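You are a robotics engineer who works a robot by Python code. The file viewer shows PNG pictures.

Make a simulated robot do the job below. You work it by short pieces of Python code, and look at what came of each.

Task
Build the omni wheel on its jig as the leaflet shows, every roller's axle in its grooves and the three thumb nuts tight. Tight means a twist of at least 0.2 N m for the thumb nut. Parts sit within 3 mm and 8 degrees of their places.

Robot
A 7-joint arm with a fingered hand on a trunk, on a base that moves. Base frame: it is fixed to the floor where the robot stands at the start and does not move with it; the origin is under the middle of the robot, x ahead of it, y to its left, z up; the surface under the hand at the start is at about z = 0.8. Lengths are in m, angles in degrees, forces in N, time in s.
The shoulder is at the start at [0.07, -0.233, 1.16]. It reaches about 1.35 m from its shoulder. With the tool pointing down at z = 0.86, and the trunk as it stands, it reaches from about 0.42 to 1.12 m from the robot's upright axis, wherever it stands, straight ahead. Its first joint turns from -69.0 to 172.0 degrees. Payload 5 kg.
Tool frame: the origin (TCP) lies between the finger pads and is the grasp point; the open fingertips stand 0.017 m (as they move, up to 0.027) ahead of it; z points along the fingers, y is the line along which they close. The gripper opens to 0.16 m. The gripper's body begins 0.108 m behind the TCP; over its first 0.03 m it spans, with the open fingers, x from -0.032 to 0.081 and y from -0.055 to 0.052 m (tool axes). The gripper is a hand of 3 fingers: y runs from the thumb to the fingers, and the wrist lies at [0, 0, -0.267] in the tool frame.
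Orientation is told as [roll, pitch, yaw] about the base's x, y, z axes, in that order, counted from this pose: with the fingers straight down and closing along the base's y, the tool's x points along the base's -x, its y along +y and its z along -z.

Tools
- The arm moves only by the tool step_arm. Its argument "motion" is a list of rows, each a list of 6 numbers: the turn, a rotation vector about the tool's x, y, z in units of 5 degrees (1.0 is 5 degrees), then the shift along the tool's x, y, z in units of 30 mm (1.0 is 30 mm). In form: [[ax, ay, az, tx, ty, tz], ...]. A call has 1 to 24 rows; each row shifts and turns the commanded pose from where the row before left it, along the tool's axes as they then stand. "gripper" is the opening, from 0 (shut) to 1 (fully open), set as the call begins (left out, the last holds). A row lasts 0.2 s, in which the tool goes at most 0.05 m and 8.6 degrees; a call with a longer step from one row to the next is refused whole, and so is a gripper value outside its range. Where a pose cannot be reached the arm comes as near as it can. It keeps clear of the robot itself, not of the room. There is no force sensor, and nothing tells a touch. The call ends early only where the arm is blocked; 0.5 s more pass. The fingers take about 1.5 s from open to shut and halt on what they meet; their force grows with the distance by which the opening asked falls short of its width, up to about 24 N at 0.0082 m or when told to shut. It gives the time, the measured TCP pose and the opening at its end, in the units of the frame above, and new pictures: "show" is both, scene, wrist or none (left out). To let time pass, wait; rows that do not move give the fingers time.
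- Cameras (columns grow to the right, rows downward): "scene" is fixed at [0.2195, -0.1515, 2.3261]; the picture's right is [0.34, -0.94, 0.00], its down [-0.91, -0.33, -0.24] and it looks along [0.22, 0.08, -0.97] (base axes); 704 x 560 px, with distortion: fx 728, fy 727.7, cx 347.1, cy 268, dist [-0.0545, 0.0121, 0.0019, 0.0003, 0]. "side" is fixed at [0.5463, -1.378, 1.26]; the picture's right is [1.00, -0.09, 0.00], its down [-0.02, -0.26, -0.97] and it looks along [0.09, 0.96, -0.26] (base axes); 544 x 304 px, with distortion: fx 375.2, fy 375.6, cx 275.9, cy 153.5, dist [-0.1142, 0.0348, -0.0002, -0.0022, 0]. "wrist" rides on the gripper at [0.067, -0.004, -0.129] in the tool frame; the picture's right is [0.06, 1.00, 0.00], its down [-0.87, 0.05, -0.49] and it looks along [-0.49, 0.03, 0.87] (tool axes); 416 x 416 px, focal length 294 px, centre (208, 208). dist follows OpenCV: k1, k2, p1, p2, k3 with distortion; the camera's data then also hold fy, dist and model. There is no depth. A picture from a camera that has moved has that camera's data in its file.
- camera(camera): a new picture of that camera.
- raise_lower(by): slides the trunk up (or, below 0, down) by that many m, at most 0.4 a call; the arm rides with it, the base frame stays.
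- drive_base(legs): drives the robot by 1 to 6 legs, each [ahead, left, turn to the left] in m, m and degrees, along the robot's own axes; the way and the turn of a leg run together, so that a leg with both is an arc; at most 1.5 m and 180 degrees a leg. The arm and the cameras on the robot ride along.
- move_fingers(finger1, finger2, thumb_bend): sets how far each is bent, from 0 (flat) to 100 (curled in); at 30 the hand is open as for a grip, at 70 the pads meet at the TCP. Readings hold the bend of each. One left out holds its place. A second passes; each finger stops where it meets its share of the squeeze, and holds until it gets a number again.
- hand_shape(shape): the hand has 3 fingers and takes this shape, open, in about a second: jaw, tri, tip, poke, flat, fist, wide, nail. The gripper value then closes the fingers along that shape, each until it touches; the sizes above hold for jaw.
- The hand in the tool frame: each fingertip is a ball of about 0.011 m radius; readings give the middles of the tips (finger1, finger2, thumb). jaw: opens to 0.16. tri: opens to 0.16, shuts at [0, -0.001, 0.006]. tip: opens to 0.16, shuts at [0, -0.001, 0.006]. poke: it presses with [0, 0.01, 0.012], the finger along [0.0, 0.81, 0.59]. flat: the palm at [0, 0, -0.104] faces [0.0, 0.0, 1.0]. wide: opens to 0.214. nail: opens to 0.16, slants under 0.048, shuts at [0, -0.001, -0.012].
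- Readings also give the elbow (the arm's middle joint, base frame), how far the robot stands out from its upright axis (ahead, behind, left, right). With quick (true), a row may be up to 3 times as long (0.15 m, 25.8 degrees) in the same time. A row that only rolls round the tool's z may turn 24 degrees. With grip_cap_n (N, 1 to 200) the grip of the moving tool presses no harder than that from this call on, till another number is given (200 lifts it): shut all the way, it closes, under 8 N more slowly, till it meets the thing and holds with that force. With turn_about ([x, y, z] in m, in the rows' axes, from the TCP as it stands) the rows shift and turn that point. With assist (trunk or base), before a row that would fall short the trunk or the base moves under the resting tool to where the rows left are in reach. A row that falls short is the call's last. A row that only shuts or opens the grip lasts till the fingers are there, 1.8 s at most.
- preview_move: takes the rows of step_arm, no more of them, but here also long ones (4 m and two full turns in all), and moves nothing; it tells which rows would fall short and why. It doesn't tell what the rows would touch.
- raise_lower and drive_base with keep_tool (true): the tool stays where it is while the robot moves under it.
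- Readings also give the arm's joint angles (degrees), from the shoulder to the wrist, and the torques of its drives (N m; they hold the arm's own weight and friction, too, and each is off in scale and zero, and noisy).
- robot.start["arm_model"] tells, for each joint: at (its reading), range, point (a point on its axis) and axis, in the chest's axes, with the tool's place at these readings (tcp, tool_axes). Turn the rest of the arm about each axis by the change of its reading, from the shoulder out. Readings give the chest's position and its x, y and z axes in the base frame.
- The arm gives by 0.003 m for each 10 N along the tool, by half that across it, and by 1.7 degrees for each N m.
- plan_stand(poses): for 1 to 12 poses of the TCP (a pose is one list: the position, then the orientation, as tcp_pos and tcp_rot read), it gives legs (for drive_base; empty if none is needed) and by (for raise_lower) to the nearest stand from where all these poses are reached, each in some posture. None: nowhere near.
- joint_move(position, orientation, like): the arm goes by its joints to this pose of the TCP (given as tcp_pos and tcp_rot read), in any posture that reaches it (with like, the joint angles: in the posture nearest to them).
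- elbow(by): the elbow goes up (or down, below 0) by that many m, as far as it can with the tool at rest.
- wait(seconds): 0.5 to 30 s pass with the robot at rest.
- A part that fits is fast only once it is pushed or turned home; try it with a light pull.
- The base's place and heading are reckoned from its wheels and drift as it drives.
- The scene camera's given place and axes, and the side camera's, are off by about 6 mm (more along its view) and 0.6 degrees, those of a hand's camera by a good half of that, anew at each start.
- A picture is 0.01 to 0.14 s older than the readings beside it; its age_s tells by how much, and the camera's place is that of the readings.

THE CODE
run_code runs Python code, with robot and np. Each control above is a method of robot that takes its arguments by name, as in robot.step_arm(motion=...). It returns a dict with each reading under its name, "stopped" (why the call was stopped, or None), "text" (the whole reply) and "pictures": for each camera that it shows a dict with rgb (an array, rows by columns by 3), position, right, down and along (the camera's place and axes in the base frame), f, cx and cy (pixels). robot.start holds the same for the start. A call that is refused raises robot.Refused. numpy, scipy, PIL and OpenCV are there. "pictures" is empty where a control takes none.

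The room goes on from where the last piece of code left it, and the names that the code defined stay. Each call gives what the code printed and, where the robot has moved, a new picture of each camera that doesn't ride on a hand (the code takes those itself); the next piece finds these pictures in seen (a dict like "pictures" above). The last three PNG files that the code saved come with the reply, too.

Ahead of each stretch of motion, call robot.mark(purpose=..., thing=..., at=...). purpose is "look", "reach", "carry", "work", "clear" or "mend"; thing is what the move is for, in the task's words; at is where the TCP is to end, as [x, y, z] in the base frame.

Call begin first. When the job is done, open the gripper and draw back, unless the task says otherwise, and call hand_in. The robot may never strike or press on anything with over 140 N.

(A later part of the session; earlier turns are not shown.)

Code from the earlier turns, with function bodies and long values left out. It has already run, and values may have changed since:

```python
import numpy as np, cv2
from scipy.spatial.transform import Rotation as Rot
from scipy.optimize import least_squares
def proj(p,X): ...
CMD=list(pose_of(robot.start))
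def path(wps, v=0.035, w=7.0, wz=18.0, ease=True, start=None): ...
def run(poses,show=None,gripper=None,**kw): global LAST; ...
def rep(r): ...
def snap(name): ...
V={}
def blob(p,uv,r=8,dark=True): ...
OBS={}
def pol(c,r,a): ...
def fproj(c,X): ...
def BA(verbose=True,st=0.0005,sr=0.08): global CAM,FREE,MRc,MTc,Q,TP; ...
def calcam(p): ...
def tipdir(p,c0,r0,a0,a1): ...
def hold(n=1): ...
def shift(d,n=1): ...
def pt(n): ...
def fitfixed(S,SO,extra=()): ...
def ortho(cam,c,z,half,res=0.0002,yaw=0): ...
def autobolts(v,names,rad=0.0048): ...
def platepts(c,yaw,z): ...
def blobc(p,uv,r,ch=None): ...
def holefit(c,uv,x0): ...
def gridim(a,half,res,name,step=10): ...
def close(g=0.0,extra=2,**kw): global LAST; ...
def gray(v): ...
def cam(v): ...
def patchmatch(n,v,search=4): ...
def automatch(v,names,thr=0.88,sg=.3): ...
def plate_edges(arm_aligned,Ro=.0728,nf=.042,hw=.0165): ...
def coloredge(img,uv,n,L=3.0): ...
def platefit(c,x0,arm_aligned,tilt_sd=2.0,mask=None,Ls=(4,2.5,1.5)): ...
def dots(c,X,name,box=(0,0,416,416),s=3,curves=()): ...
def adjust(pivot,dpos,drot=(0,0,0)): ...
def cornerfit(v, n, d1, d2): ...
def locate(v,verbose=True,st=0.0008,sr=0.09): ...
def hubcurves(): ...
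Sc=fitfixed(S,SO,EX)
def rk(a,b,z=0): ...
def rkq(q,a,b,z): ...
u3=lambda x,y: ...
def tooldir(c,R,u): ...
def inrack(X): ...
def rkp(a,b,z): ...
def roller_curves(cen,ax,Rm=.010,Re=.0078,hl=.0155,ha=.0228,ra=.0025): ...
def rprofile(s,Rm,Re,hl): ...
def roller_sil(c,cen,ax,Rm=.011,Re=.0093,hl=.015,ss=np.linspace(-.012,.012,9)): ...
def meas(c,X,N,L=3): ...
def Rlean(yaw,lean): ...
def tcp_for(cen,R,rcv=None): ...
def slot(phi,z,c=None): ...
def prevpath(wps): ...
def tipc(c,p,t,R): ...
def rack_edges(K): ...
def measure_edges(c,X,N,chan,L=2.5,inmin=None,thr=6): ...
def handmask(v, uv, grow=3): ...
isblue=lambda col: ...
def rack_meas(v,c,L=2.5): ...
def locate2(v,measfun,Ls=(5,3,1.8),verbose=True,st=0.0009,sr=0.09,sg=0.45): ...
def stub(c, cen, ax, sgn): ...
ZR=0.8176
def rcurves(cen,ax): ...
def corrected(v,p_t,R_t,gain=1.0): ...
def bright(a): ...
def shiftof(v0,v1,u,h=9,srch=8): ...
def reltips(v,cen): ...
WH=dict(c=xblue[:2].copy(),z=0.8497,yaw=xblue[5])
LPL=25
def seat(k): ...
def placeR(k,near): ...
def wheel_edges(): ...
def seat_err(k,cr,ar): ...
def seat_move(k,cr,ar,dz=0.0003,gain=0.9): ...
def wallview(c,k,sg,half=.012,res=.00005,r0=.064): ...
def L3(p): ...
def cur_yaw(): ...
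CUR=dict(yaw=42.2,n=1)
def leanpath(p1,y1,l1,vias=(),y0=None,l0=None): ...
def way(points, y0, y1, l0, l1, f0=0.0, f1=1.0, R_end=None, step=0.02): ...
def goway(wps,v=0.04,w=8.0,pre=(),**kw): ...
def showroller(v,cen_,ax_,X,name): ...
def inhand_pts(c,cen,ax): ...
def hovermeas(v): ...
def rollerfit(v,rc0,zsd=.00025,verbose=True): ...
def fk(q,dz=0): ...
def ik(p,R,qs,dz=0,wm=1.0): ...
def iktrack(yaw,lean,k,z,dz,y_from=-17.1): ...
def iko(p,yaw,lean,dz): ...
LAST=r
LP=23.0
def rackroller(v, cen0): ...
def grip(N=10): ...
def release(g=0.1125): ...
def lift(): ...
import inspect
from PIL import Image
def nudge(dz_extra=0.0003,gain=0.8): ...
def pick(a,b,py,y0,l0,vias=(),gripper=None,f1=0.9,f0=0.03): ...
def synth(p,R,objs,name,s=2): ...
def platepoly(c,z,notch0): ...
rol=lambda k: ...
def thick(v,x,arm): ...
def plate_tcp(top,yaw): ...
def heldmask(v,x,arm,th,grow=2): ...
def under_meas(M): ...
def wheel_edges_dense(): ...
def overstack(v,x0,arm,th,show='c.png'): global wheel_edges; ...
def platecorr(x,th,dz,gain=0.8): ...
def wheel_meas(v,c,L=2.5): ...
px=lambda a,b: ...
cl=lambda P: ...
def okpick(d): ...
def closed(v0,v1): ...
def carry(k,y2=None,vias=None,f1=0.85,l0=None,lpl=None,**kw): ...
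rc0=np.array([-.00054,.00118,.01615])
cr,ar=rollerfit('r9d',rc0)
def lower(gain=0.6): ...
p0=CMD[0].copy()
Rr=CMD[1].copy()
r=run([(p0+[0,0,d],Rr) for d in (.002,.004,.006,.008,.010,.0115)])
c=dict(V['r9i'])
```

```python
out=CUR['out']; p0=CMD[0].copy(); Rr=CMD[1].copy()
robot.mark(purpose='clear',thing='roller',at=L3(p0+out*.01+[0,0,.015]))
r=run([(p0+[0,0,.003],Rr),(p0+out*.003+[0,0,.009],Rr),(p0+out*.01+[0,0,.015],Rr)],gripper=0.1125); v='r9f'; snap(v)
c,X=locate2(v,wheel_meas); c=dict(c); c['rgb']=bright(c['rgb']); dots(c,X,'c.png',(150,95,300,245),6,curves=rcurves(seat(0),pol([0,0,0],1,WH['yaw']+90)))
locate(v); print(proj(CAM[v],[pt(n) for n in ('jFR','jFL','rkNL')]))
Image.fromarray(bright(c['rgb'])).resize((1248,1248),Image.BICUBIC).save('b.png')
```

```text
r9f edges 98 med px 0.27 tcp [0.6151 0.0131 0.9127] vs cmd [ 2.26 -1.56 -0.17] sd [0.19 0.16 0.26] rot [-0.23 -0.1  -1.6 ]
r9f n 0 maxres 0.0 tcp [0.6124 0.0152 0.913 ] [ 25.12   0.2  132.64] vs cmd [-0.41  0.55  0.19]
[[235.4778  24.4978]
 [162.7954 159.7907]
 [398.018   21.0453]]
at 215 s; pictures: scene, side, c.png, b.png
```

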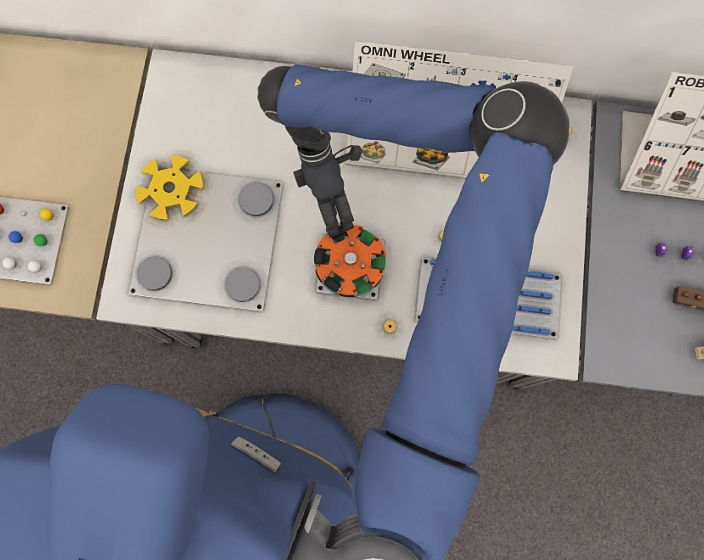

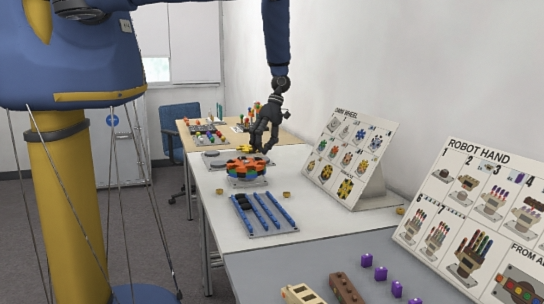

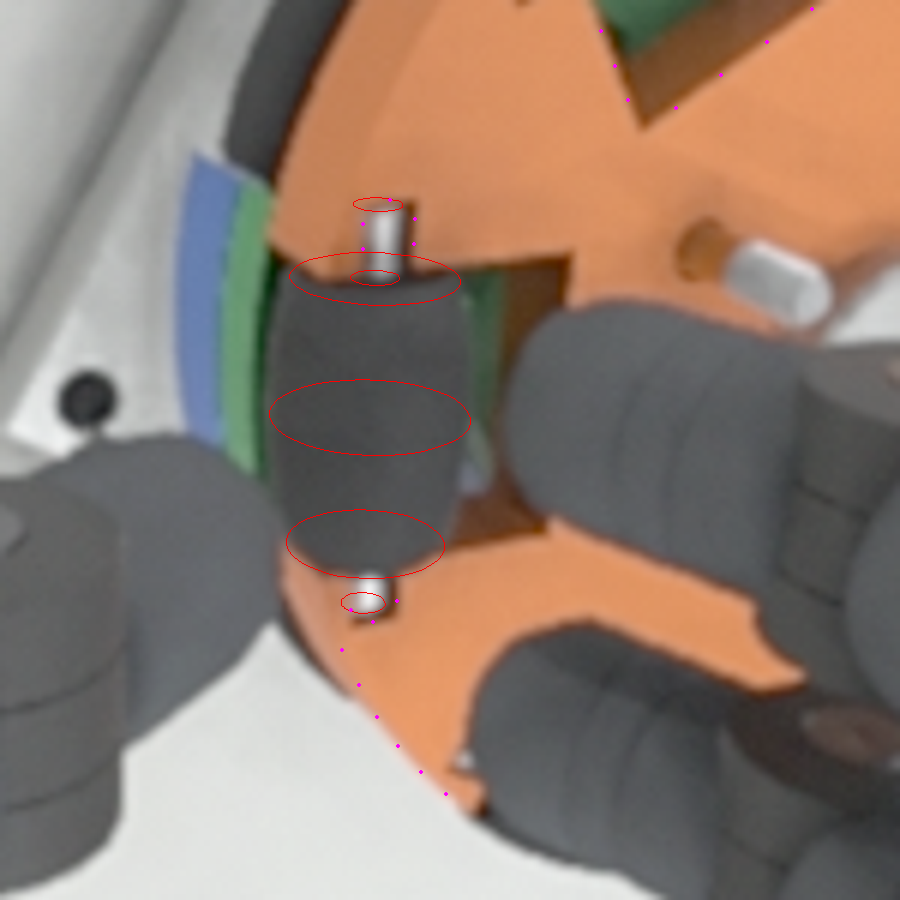

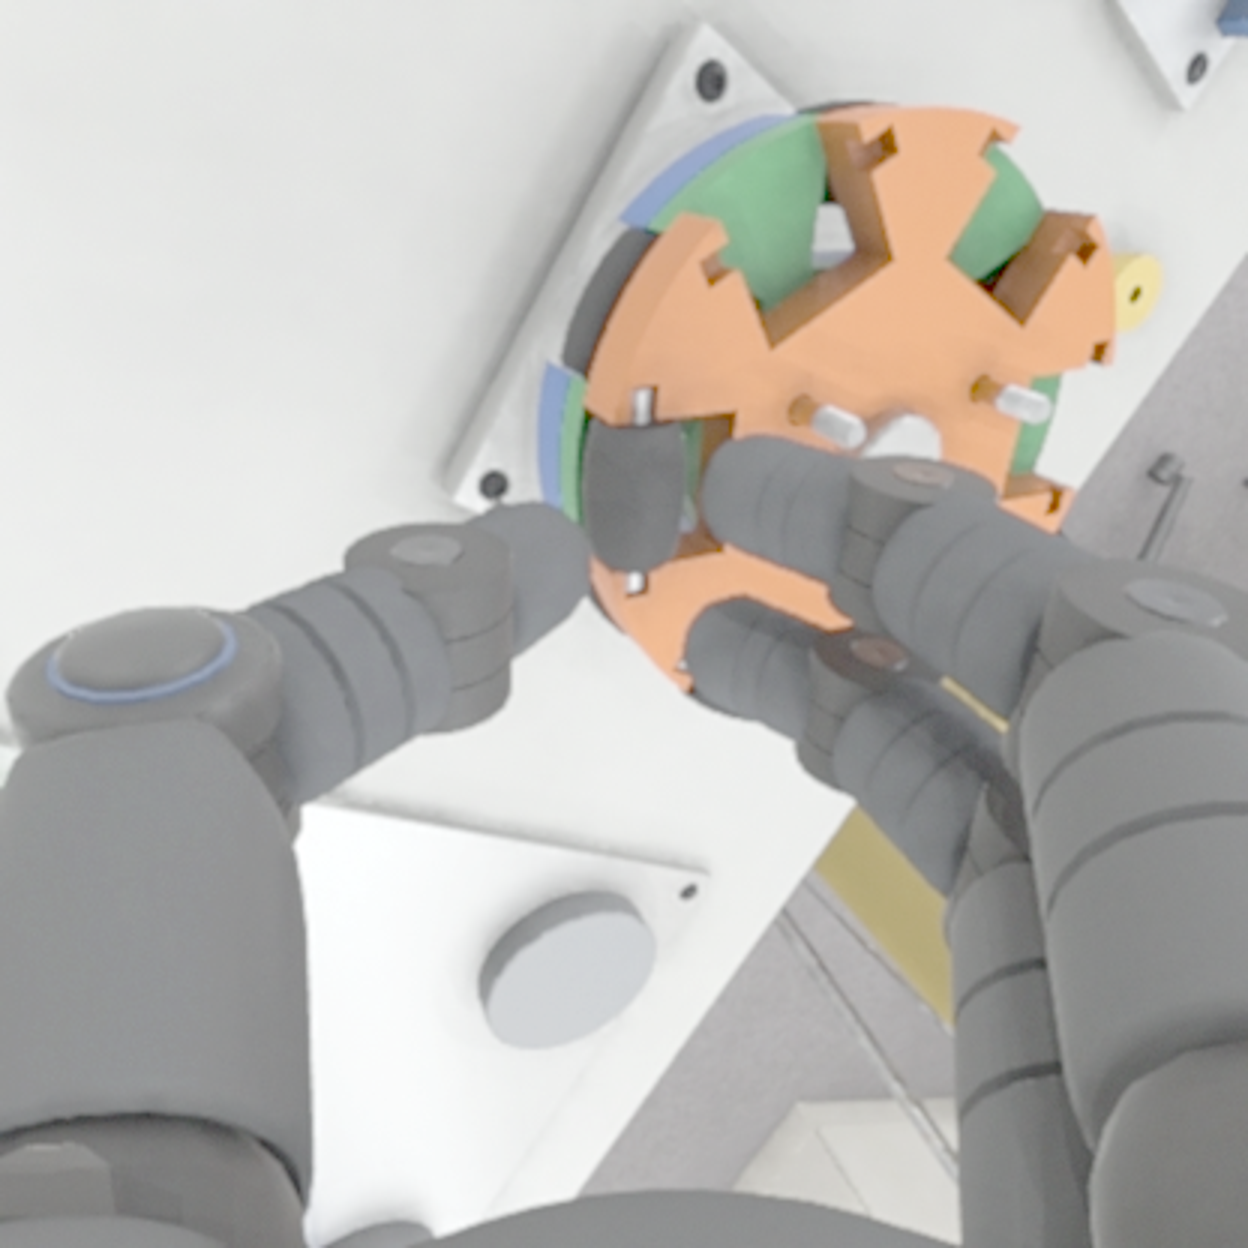

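```python
p3=lambda a,b:np.array([a/3-.5,b/3-.5])
def refit_wheel(v,obs):
    for n_,uv in obs.items():
        OBS[(v,n_)]=(np.array(uv),.5)
    locate(v); c=CAM[v]
    def f(x):
        old=dict(WH); WH.update(c=x[:2].copy(),z=x[2],yaw=x[5]); X,N=wheel_edges(); WH.update(old)
        return (X-x[:3])@Rot.from_euler('xy',x[3:5],degrees=True).as_matrix().T+x[:3]
    x=np.r_[WH['c'],WH['z'],0,0,WH['yaw']+1.8]
    for L in (3,2,1.5):
        old=dict(WH); WH.update(c=x[:2].copy(),z=x[2],yaw=x[5]); X,e,n,ok=wheel_meas(v,c,L); WH.update(old)
        s=least_squares(lambda x:np.r_[((proj(c,f(x))-e)*n).sum(1)[ok]/.4,x[3:5]/1.],x,x_scale=[.001]*3+[1]*3,loss='cauchy'); x=s.x
    print(v,x,ok.sum(),np.median(np.abs(s.fun))*.4); return x
xa=refit_wheel('r9f',{'jFR':p3(711,80),'jFL':p3(493,484),'rkNL':p3(1197,68)})
xb=refit_wheel('r9i',{'jFR':p3(708,78),'jFL':p3(476,509),'rkNL':p3(1221,66)})
Sc2=dict(Sc); Sc2['rgb']=seen['scene']['rgb']
print([np.round(blobc(Sc2,proj(Sc2,pt(n))[0],2),2) for n in ('jNL','jNR')] if False else '')
Image.fromarray(seen['side']['rgb']).crop((215,140,285,200)).resize((1120,960),Image.BICUBIC).save('a.png')
```

```text
r9f n 3 maxres 1.3 tcp [0.6135 0.0151 0.9128] [ 25.1    0.21 132.65] vs cmd [ 0.65  0.41 -0.08]
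r9f [ 0.5534 -0.0419  0.874   0.1135  0.2733 44.4237] 98 0.2671740149123329
r9i n 3 maxres 1.0 tcp [0.607  0.0087 0.8983] [ 25.03   0.35 132.58] vs cmd [1.54 0.8  0.47]
r9i [ 0.5533 -0.042   0.8738  0.2768  0.2133 44.4649] 83 0.2141629083389348
at 215 s; pictures: a.png
```

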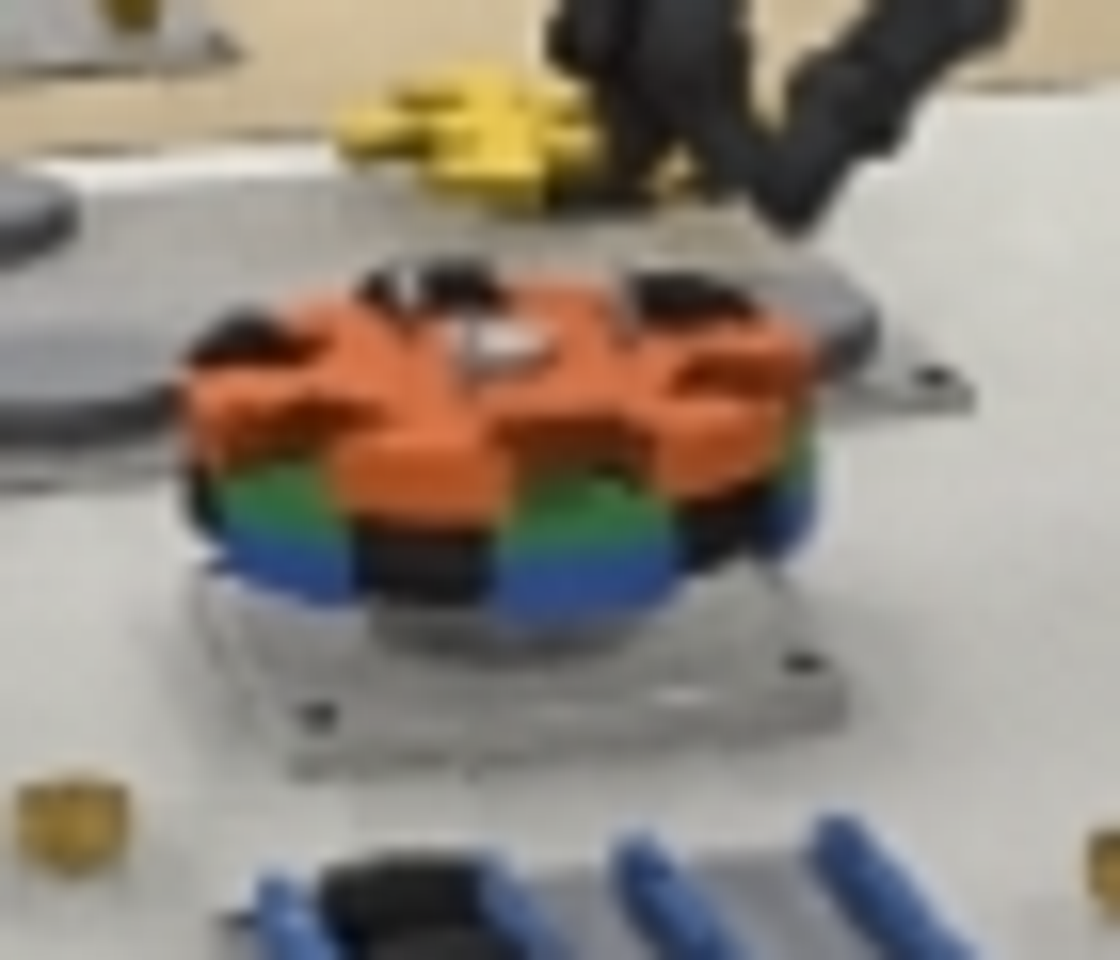

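```python
WH.update(c=np.array([0.5534,-0.04195]),z=0.8738,yaw=44.44)
def lower(rho=0.4):
    k=CUR['k']; v0=CUR['hv']; t,R=TP[v0]; err=t-CMD[0]; cr=CUR['cr']; rad,al,up,yw,tl=seat_err(k,cr,CUR['ar'])
    d=seat(k)-cr; d[:2]+=err[:2]*(1-rho)-np.array([0,.0002]); d[2]+=(err[2]-.001)*.5; h=-d[2]
    q,Rq=adjust(cr,d,(0,0,-yw*0.8)); print('  correction',(d*1000).round(2)); big_=np.linalg.norm(d[:2])>.0012
    r=run([(q+[0,0,z],Rq) for z in ((h-.0003,) if big_ else ())+(h-.002,.007,.0035,.001,0)]); rep(r); v=CUR['name']+'e'; snap(v)
    c,X=locate2(v,wheel_meas); t,R=TP[v]; e=np.round(seat_err(k,t+R@CUR['rin'],R[:,0]),2)[:3]; print('  by hand pose: radial,along,up',e)
    c=dict(c); c['rgb']=bright(c['rgb']); dots(c,X,'c.png',(160,120,270,235),8); return e
def carry(k,y2=None,vias=None,f1=0.85,l0=None,lpl=None,**kw):
    n=CUR['name']; py=CUR['py']; lpl=lpl or LPL
    R2=Rlean(y2,lpl); out=pol([0,0,0],1,WH['yaw']+60*k); hov=tcp_for(seat(k)+[0,0,.0132],R2,CUR['rc'])-[0,.0003,0]
    w=way([CMD[0]+[0,0,.03]]+list(vias)+[hov+[0,0,.017],hov+[0,0,.009]],py,y2,l0 or LP,lpl,0.04,f1)
    tips0=np.array(LAST['fingertips'])
    r=run(path(w,v=0.036,w=8.0)+[(hov+[0,0,z],R2) for z in (.003,0)],**kw); rep(r); CUR.update(k=k,y2=y2,out=out,lpl=lpl,hv=n+'d')
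    if r['stopped']: return None
    tips=np.array(r['fingertips']); g=lambda T:(T[0,1]+T[1,1])/2-T[2,1]; dw=(g(tips0)-g(tips))*1000; print('  tips closed by readings',round(dw,2))
    if dw>.8: CUR['rc']=CUR['rc']+[0,0,(dw*.7-.2)/1.4*1e-3]
    return hovermeas(n+'d')
DEEP=.0018
CUR['dest']=tcp_for(seat(3),Rlean(-45.56,LPL))
print(rkp(-.038,.0215,ZR))
w=way([(0.62,0.01,0.94),(0.61,-0.12,0.945),(0.555,-0.29,0.91),tcp_for(rkp(-.038,.0215,ZR),Rlean(12.55,LP))+[0,0,.045]],132.67,12.55,LPL,LP,0.03,0.9)
pw=path(w,v=.04,w=8.); print(len(pw),prevpath(pw))
d=pick(-0.038,0.0215,12.55,132.67,LPL,vias=[(0.62,0.01,0.94),(0.61,-0.12,0.945),(0.555,-0.29,0.91)])
if okpick(d): grip()
```

```text
[ 0.5477 -0.3285  0.8176]
18 every row is in reach
t 219.4 tcp [0.549, -0.334, 0.8487] [23.1, 0.1, 12.4] err mm [-0.2  1.2 -1.1] w 0.0187 bend [65.0, 66.0, 65.0]
  tips [[0.0153, 0.0201, 0.0057], [-0.0152, 0.0196, 0.0057], [-0.0001, -0.0215, 0.0053]]
  q [83.8, 66.7, -116.6, 114.8, -49.1, 4.2, 31.1] tau [21.11, 2.69, 12.45, 6.5, 0.66, 0.78, 0.07]
r10a edges 116 med px 0.19 tcp [ 0.5495 -0.3353  0.8499] vs cmd [ 0.3  -0.13  0.04] sd [0.08 0.16 0.19] rot [ 0.13  0.19 -0.07]
  roller along -0.1 sideways [-0.05 -0.03] 12
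r10b edges 106 med px 0.21 tcp [ 0.5481 -0.3351  0.8321] vs cmd [-1.    0.    2.03] sd [0.1  0.14 0.17] rot [ 0.11  0.05 -0.09]
  off target [-1.18  0.08  0.22] tau [19.97, 3.09, 11.09, 6.48, 0.35, 0.75, 0.02]
  tips rel [[-16.4, 14.2, 17.1], [14.1, 13.7, 16.9], [-1.1, -22.3, 3.2]]
t 221.6 tcp [0.5486, -0.3343, 0.8316] [23.1, 0.1, 12.4] err mm [-0.5  0.8  1.6] w 0.0128 bend [67.0, 67.0, 67.0]
  tips [[0.0156, 0.0167, 0.0053], [-0.0147, 0.0172, 0.0057], [-0.0002, -0.0173, 0.0047]]
  q [81.9, 65.9, -116.7, 113.4, -47.6, 3.6, 30.1] tau [20.14, 3.9, 12.03, 5.64, 0.71, 0.27, -0.07]
r10c edges 105 med px 0.22 tcp [ 0.5483 -0.3349  0.8312] vs cmd [-0.81  0.21  1.21] sd [0.1  0.11 0.16] rot [ 0.18  0.12 -0.08]
  tips rel [[-16.5, 11.1, 15.3], [13.8, 11.7, 15.2], [-0.7, -20.5, 2.5]]
  roller in hand [-1.58  0.92 15.06] yaw,tilt,ds,db [-0.18  0.06 -0.28 -0.59] res [-0.5, -0.2, -0.0, 0.2, 0.6, -0.0, -0.3, 0.2]
  width over expected -0.8 in groove 0.35
at 222 s; pictures: scene, side, a.png
```

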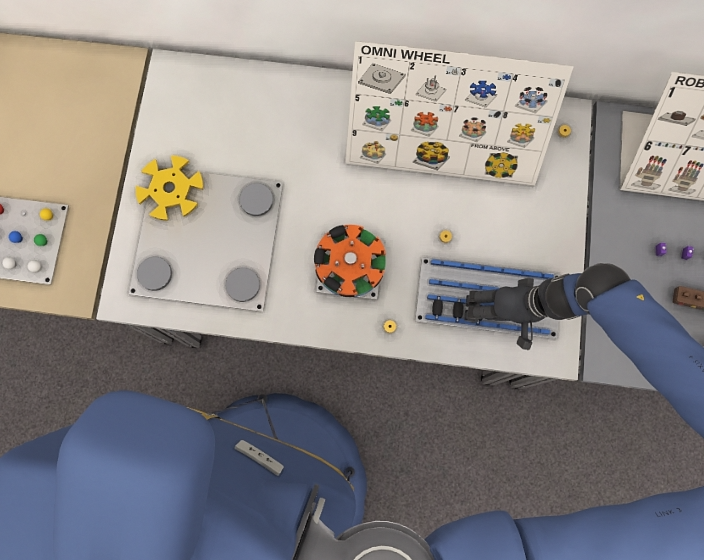

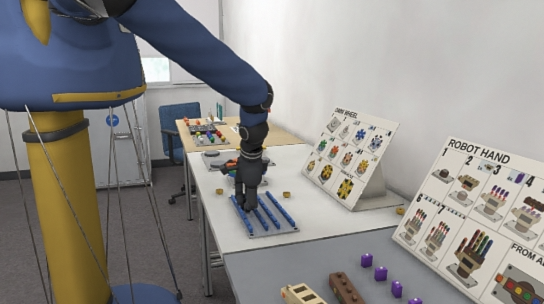

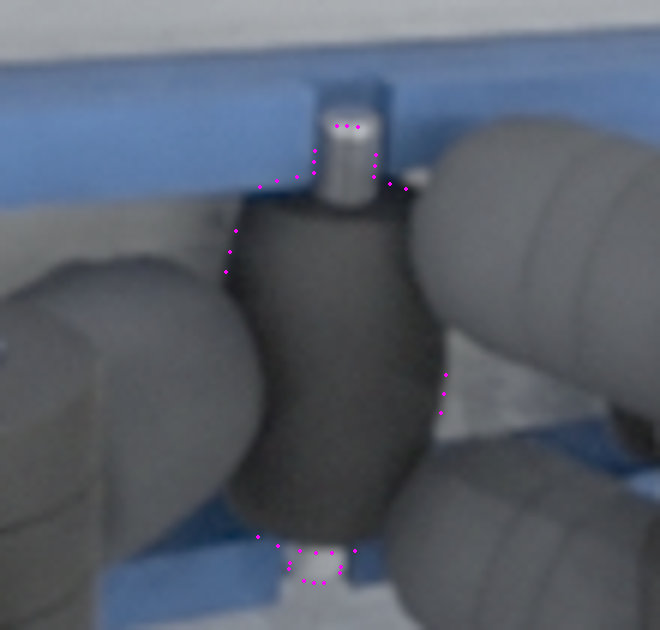

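```python
hov=tcp_for(seat(3)+[0,0,.0132],Rlean(-45.56,LPL),CUR['rc']); vias=[(0.525,-0.24,0.90),(0.50,-0.115,0.925)]
w=way([CMD[0]+[0,0,.038]]+vias+[hov+[0,0,.012],hov],12.55,-45.56,LP,LPL,0.08,0.85); s=prevpath(path(w,v=.036,w=8.)); print(s)
if s.startswith('every'):
    ok=lift(); print(ok)
    if ok: e=carry(3,y2=-45.56,vias=vias)
```

```text
every row is in reach
t 223.0 tcp [0.5471, -0.3348, 0.8367] [23.0, 0.0, 12.5] err mm [-2.1  0.7 -1.3] w 0.0128 bend [67.0, 67.0, 67.0]
  tips [[0.0156, 0.0167, 0.0053], [-0.0147, 0.0172, 0.0057], [-0.0002, -0.0173, 0.0047]]
  q [82.4, 66.2, -116.4, 114.0, -48.2, 3.7, 30.4] tau [20.69, 3.57, 12.24, 5.94, 0.65, 0.86, -0.14]
r10g edges 107 med px 0.21 tcp [ 0.5486 -0.3355  0.8379] vs cmd [-0.55  0.05 -0.11] sd [0.09 0.15 0.17] rot [ 0.11  0.07 -0.12]
  roller in hand [-0.67  0.82 15.06] yaw,tilt,ds,db [0.27 0.02 0.22 0.02] res [0.8, -0.2, -0.2, 0.2, 0.2, -0.1, -0.1, 0.4]
  tips closed by mm 0.01
True
t 225.7 tcp [0.502, -0.0916, 0.8978] [25.0, -0.1, -45.4] err mm [-0.2 -0.   0.2] w 0.0129 bend [67.0, 67.0, 67.0]
  tips [[0.0153, 0.016, 0.0055], [-0.0147, 0.0172, 0.0057], [0.0, -0.0172, 0.0033]]
  q [78.1, 45.9, -113.3, 137.1, -48.9, -44.2, 119.1] tau [23.12, 2.93, 9.78, 9.75, 0.96, -0.4, -0.05]
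  tips closed by readings 0.45
r10d edges 70 med px 0.22 tcp [ 0.5023 -0.0924  0.8986] vs cmd [ 0.15 -0.8   1.  ] sd [0.16 0.13 0.23] rot [-0.08 -0.05  0.12]
  roller in hand [-1.06  0.98 15.09] yaw,tilt,ds,db [-0.89 -0.06  0.02 -0.2 ] res [-0.3, 0.5, 0.9, -0.3, -0.8, 0.1, -0.0, 0.7]
  radial,along,up,yaw,tilt [ 0.51  1.28 14.25  0.9   0.52]
at 226 s; pictures: scene, side, a.png, b.png
```

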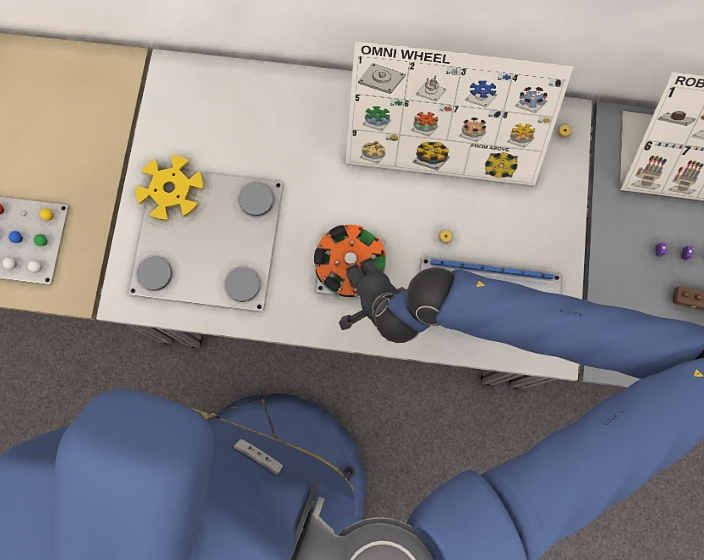

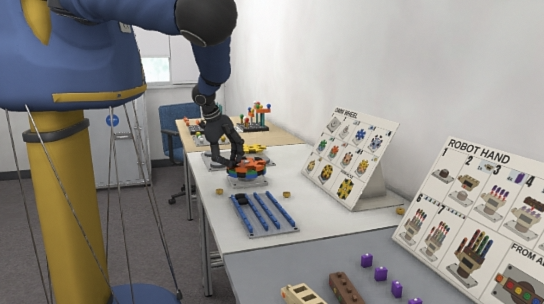

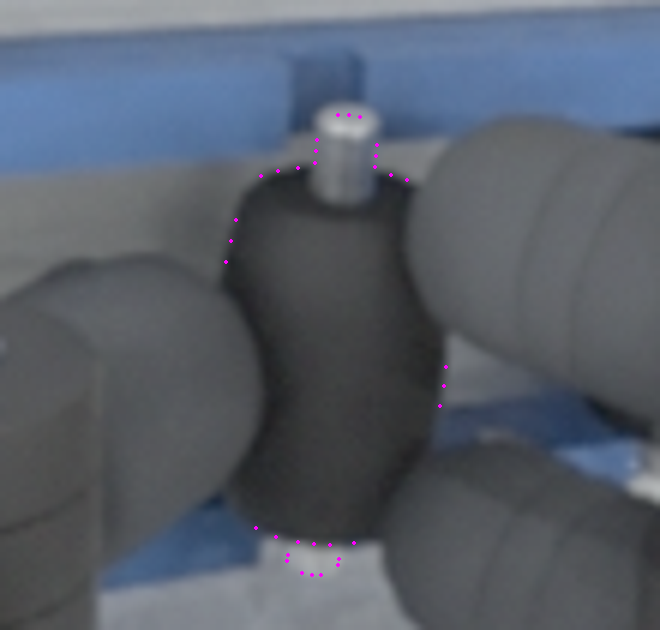

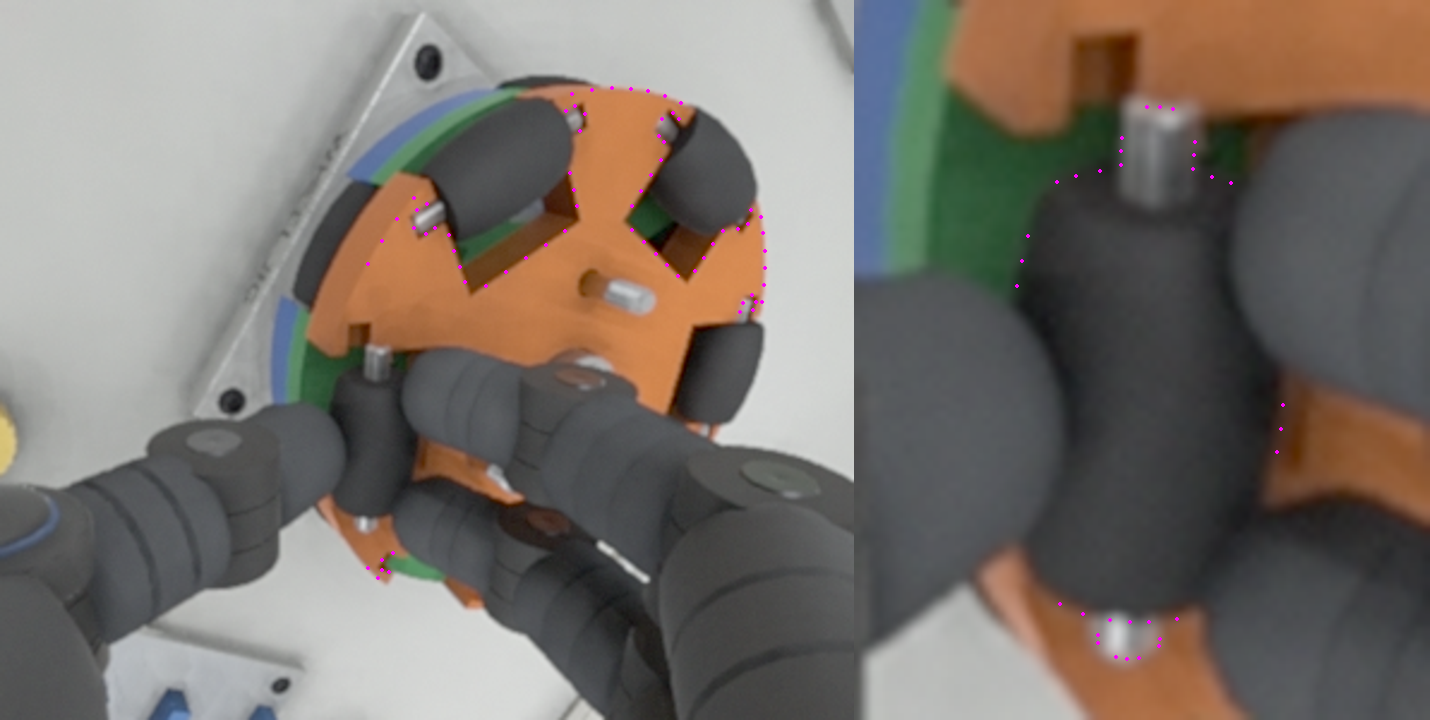

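```python
t,R=TP['r10d']; CUR['rin']=CUR['rin']+[.0003,0,0]; CUR['cr']=t+R@CUR['rin']; print(np.round(seat_err(3,CUR['cr'],CUR['ar']),2))
e=lower(0.55)
```

```text
[ 0.51  0.98 14.25  0.9   0.52]
  correction [ -0.26   0.49 -14.25]
t 226.9 tcp [0.5016, -0.0911, 0.885] [25.0, -0.1, -46.2] err mm [-0.3 -0.1  1.6] w 0.0134 bend [67.0, 67.0, 67.0]
  tips [[0.0153, 0.016, 0.0055], [-0.0147, 0.0172, 0.0057], [0.0, -0.0172, 0.0033]]
  q [77.1, 45.8, -113.9, 136.2, -47.1, -45.2, 118.1] tau [22.28, 3.07, 9.92, 8.58, 0.64, -0.4, -0.06]
r10e edges 73 med px 0.2 tcp [ 0.5015 -0.0913  0.8854] vs cmd [-0.31 -0.29  2.01] sd [0.14 0.11 0.19] rot [ 0.03 -0.02  0.06]
  by hand pose: radial,along,up [ 0.3  -0.25  1.02]
at 227 s; pictures: scene, side, c.png
```

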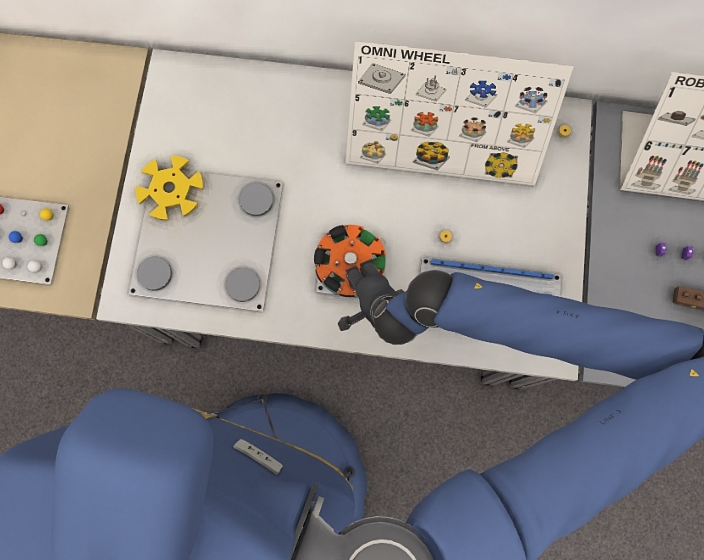

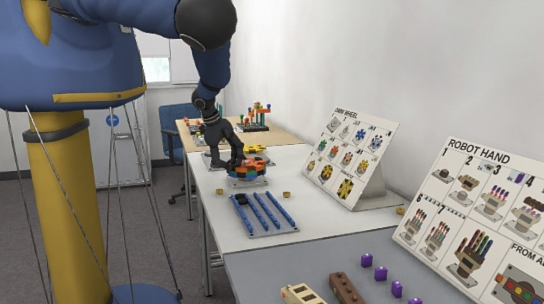

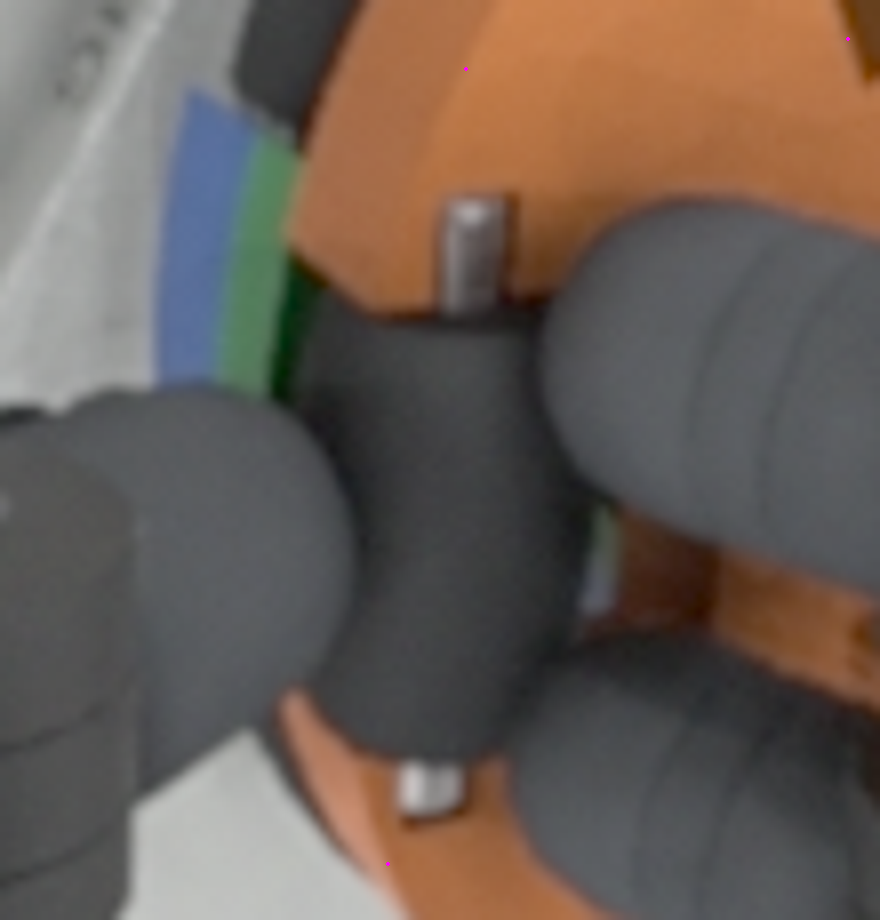

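```python
release()
CUR['dest']=tcp_for(seat(4),Rlean(14.44,LPL))
d=pick(-0.038,0.0645,12.55,-46.2,LPL,vias=[(0.495,-0.115,0.925),(0.525,-0.235,0.905)])
if okpick(d): grip()
```

```text
r10f edges 65 med px 0.28 tcp [ 0.4923 -0.0988  0.9082] vs cmd [-1.    0.56 -0.2 ] sd [0.2  0.16 0.31] rot [ 0.01 -0.01 -0.06]
t 231.5 tcp [0.5411, -0.2927, 0.8486] [23.1, -0.2, 12.6] err mm [ 1.3  0.5 -1.2] w 0.0197 bend [66.0, 66.0, 65.0]
  tips [[0.0152, 0.0188, 0.0053], [-0.0144, 0.019, 0.0063], [-0.0002, -0.0208, 0.0047]]
  q [83.0, 64.1, -116.1, 117.6, -48.2, 1.1, 35.2] tau [21.37, 2.63, 11.81, 7.46, 0.61, 0.66, 0.08]
r11a edges 104 med px 0.18 tcp [ 0.5409 -0.2929  0.8493] vs cmd [ 1.1   0.34 -0.57] sd [0.09 0.16 0.21] rot [ 0.14 -0.2   0.12]
  roller along 0.02 sideways [ 0.04 -0.03] 12
r11b edges 98 med px 0.2 tcp [ 0.5394 -0.2937  0.8313] vs cmd [ 0.2  -0.26  1.13] sd [0.1  0.14 0.19] rot [ 0.06 -0.36  0.07]
  off target [-0.46 -0.47 -0.53] tau [20.72, 3.54, 11.35, 7.44, 0.72, 0.57, 0.05]
  tips rel [[-15.8, 12.2, 16.1], [13.8, 12.7, 15.4], [0.4, -24.0, 2.2]]
t 234.3 tcp [0.5393, -0.2931, 0.831] [23.1, -0.3, 12.5] err mm [0.1 0.3 0.8] w 0.0121 bend [67.0, 67.0, 68.0]
  tips [[0.0143, 0.0182, 0.006], [-0.016, 0.0176, 0.0051], [-0.0005, -0.0174, 0.0054]]
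  q [81.2, 63.6, -116.2, 116.4, -46.8, 0.4, 34.2] tau [19.97, 3.12, 10.73, 7.02, 0.55, 0.51, 0.0]
r11c edges 93 med px 0.2 tcp [ 0.5395 -0.2934  0.831 ] vs cmd [0.38 0.07 0.83] sd [0.1  0.11 0.17] rot [ 0.22 -0.39  0.06]
  tips rel [[-14.6, 12.1, 15.0], [15.7, 11.2, 15.7], [0.3, -20.8, 1.6]]
  roller in hand [-1.13  1.53 15.08] yaw,tilt,ds,db [-0.4   0.   -0.03 -0.75] res [-0.5, -0.0, 0.0, 0.1, 0.1, 0.0, -0.2, 0.3]
  width over expected -1.5 in groove 0.39
at 234 s; pictures: scene, side, c.png, a.png
```

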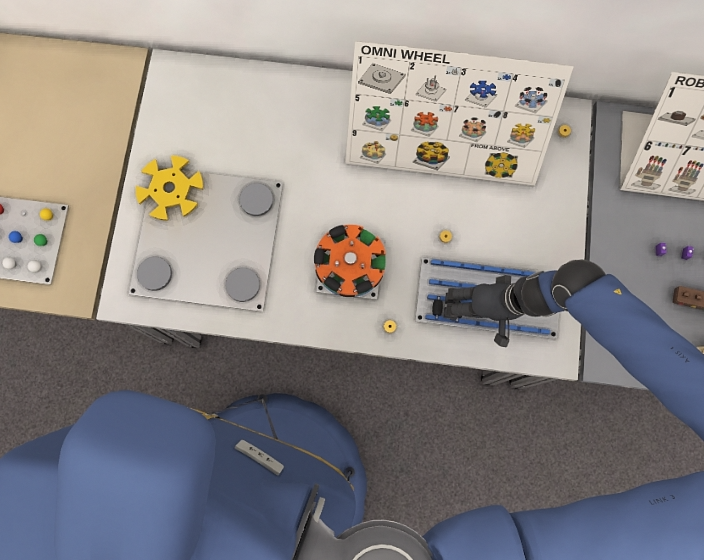

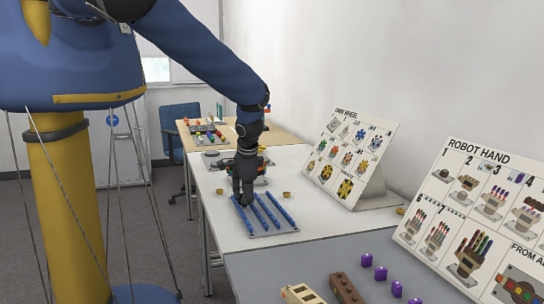

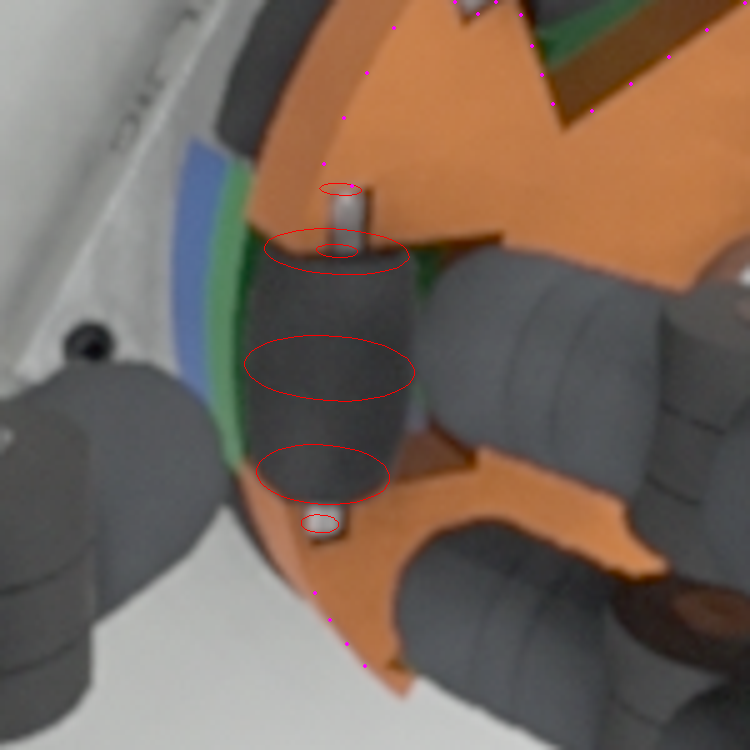

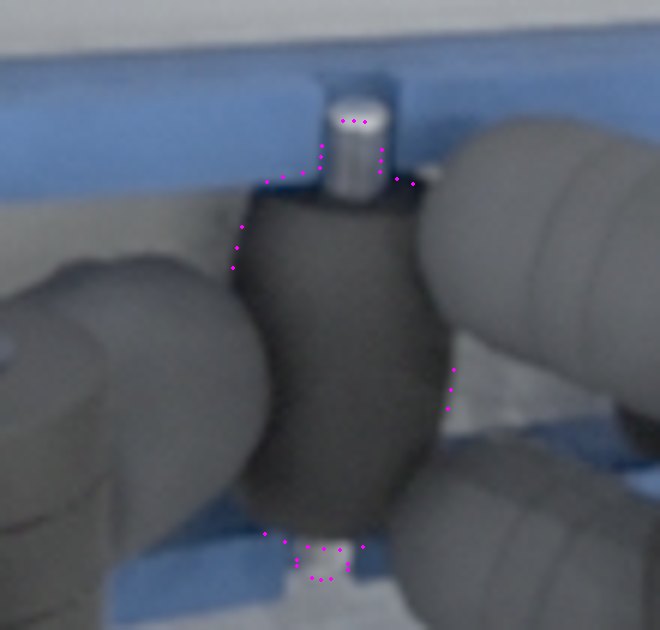

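```python
ok=lift(); print(ok)
if ok: e=carry(4,y2=14.44,vias=[(0.555,-0.215,0.905),(0.57,-0.135,0.925)])
```

```text
t 235.6 tcp [0.5391, -0.2943, 0.8385] [23.1, -0.4, 12.5] err mm [-0.2 -0.4  0.3] w 0.011 bend [67.0, 67.0, 68.0]
  tips [[0.0142, 0.0158, 0.0054], [-0.0153, 0.0158, 0.0053], [0.0001, -0.0158, 0.0043]]
  q [82.5, 63.9, -117.2, 117.0, -46.9, 0.6, 34.6] tau [21.25, 1.95, 11.67, 6.65, 0.63, 0.81, 0.02]
r11g edges 100 med px 0.2 tcp [ 0.5388 -0.2945  0.8369] vs cmd [-0.46 -0.62 -1.29] sd [0.1  0.11 0.16] rot [ 0.2  -0.42  0.05]
  roller in hand [ 0.04  1.65 15.72] yaw,tilt,ds,db [ 0.43 -0.03  0.46 -0.02] res [0.0, -0.4, -0.0, -0.6, -0.1, 0.0, -0.1, 0.3]
  tips closed by mm 1.09
False
at 236 s; pictures: scene, side, a.png
```

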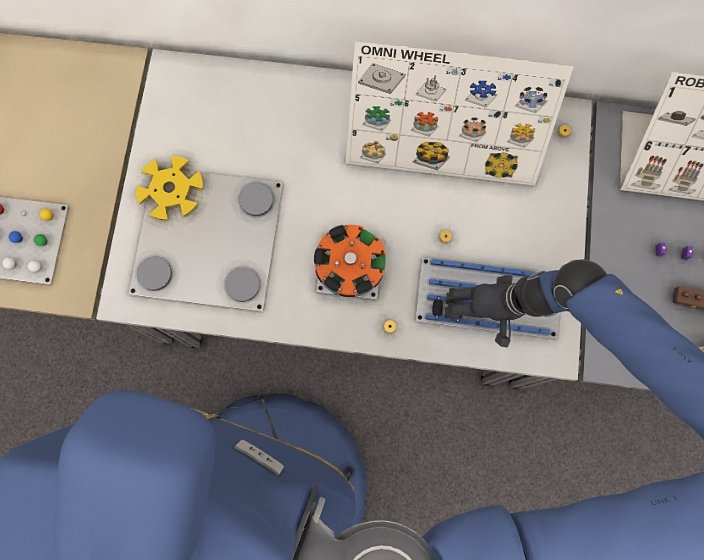

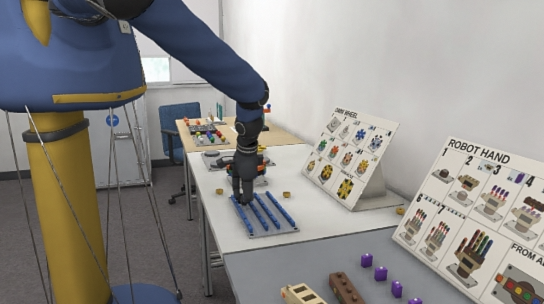

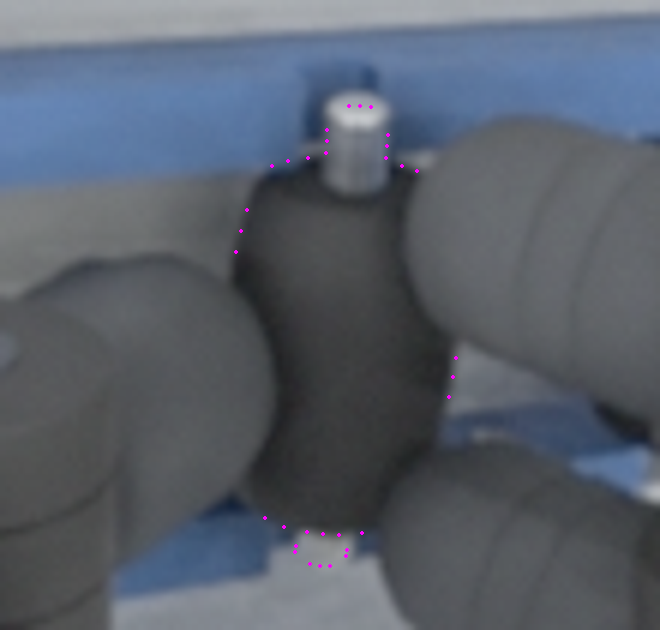

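```python
CUR['rc'][2]=.0161
e=carry(4,y2=14.44,vias=[(0.555,-0.215,0.905),(0.57,-0.135,0.925)])
```

```text
t 238.0 tcp [0.57, -0.1121, 0.8984] [25.0, 0.0, 14.2] err mm [-1.5  0.2  0.2] w 0.0109 bend [67.0, 67.0, 68.0]
  tips [[0.0142, 0.0158, 0.0054], [-0.0153, 0.0158, 0.0053], [0.0001, -0.0158, 0.0043]]
  q [84.4, 47.9, -111.6, 119.5, -48.8, -1.1, 52.1] tau [26.91, 1.59, 12.93, 6.96, 0.96, 0.52, -0.04]
  tips closed by readings 0.0
r11d edges 69 med px 0.25 tcp [ 0.5704 -0.1119  0.8989] vs cmd [-1.05  0.36  0.71] sd [0.11 0.16 0.23] rot [-0.   -0.   -0.29]
  roller in hand [-0.19  1.71 16.08] yaw,tilt,ds,db [-0.33  0.01 -0.45  0.04] res [-0.3, -0.5, 0.2, -1.4, -0.1, 0.1, -0.2, None]
  radial,along,up,yaw,tilt [-0.36 -0.74 13.95  0.01  0.13]
at 238 s; pictures: scene, side, b.png
```

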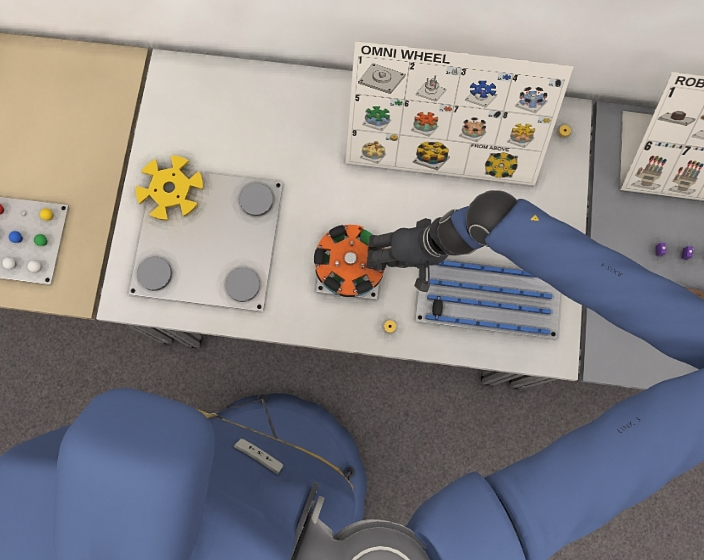

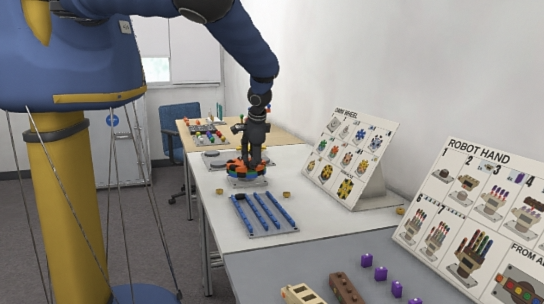

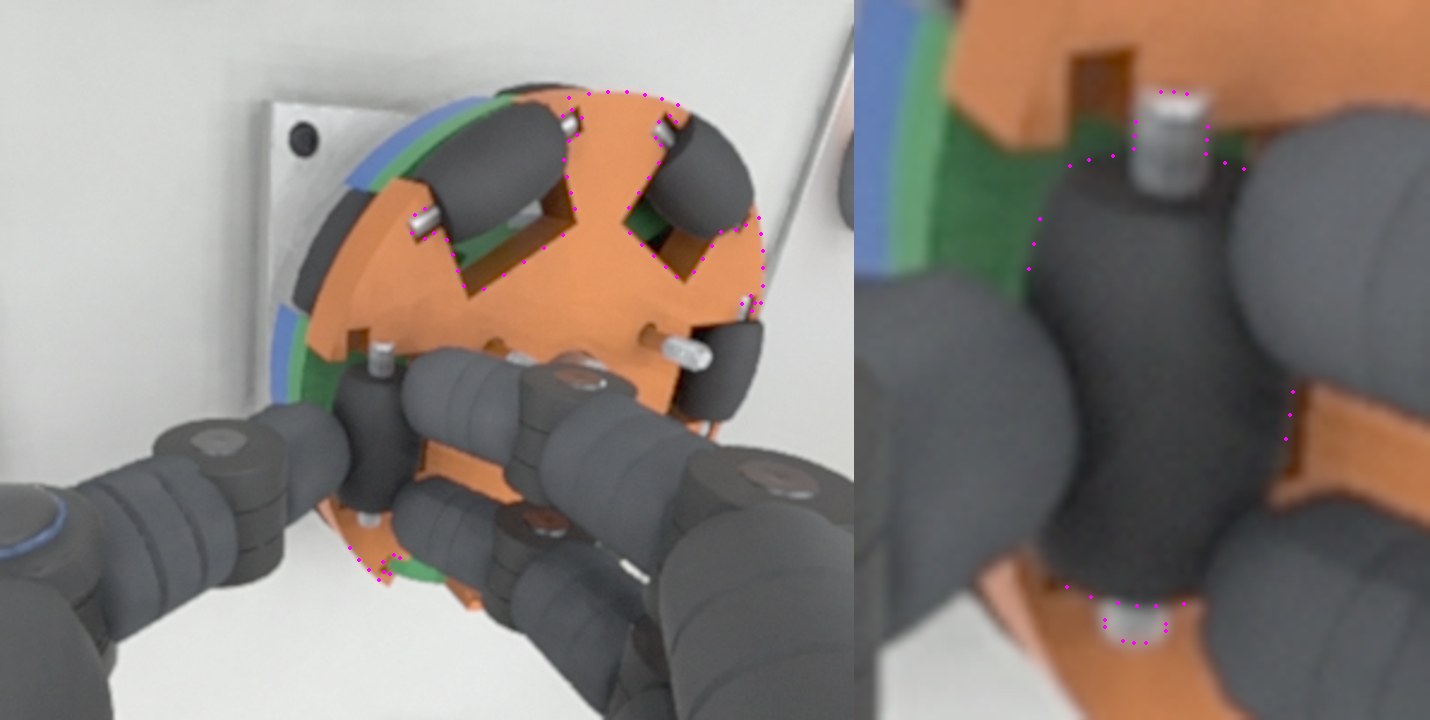

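```python
e=lower(0.6)
```

```text
correction [  0.38  -0.22 -14.09]
t 239.4 tcp [0.5707, -0.1118, 0.8852] [25.0, -0.1, 14.2] err mm [-1.1  0.7  1.1] w 0.011 bend [67.0, 67.0, 68.0]
  tips [[0.0142, 0.0158, 0.0054], [-0.0153, 0.0158, 0.0053], [0.0001, -0.0158, 0.0043]]
  q [83.3, 47.7, -111.8, 118.5, -48.1, -1.5, 51.0] tau [26.44, 1.62, 11.88, 6.7, 0.64, 0.65, -0.08]
r11e edges 69 med px 0.28 tcp [ 0.5718 -0.1125  0.8855] vs cmd [-0.01 -0.05  1.38] sd [0.12 0.16 0.2 ] rot [ 0.06 -0.05 -0.3 ]
  by hand pose: radial,along,up [0.59 0.5  0.53]
at 239 s; pictures: scene, side, c.png
```

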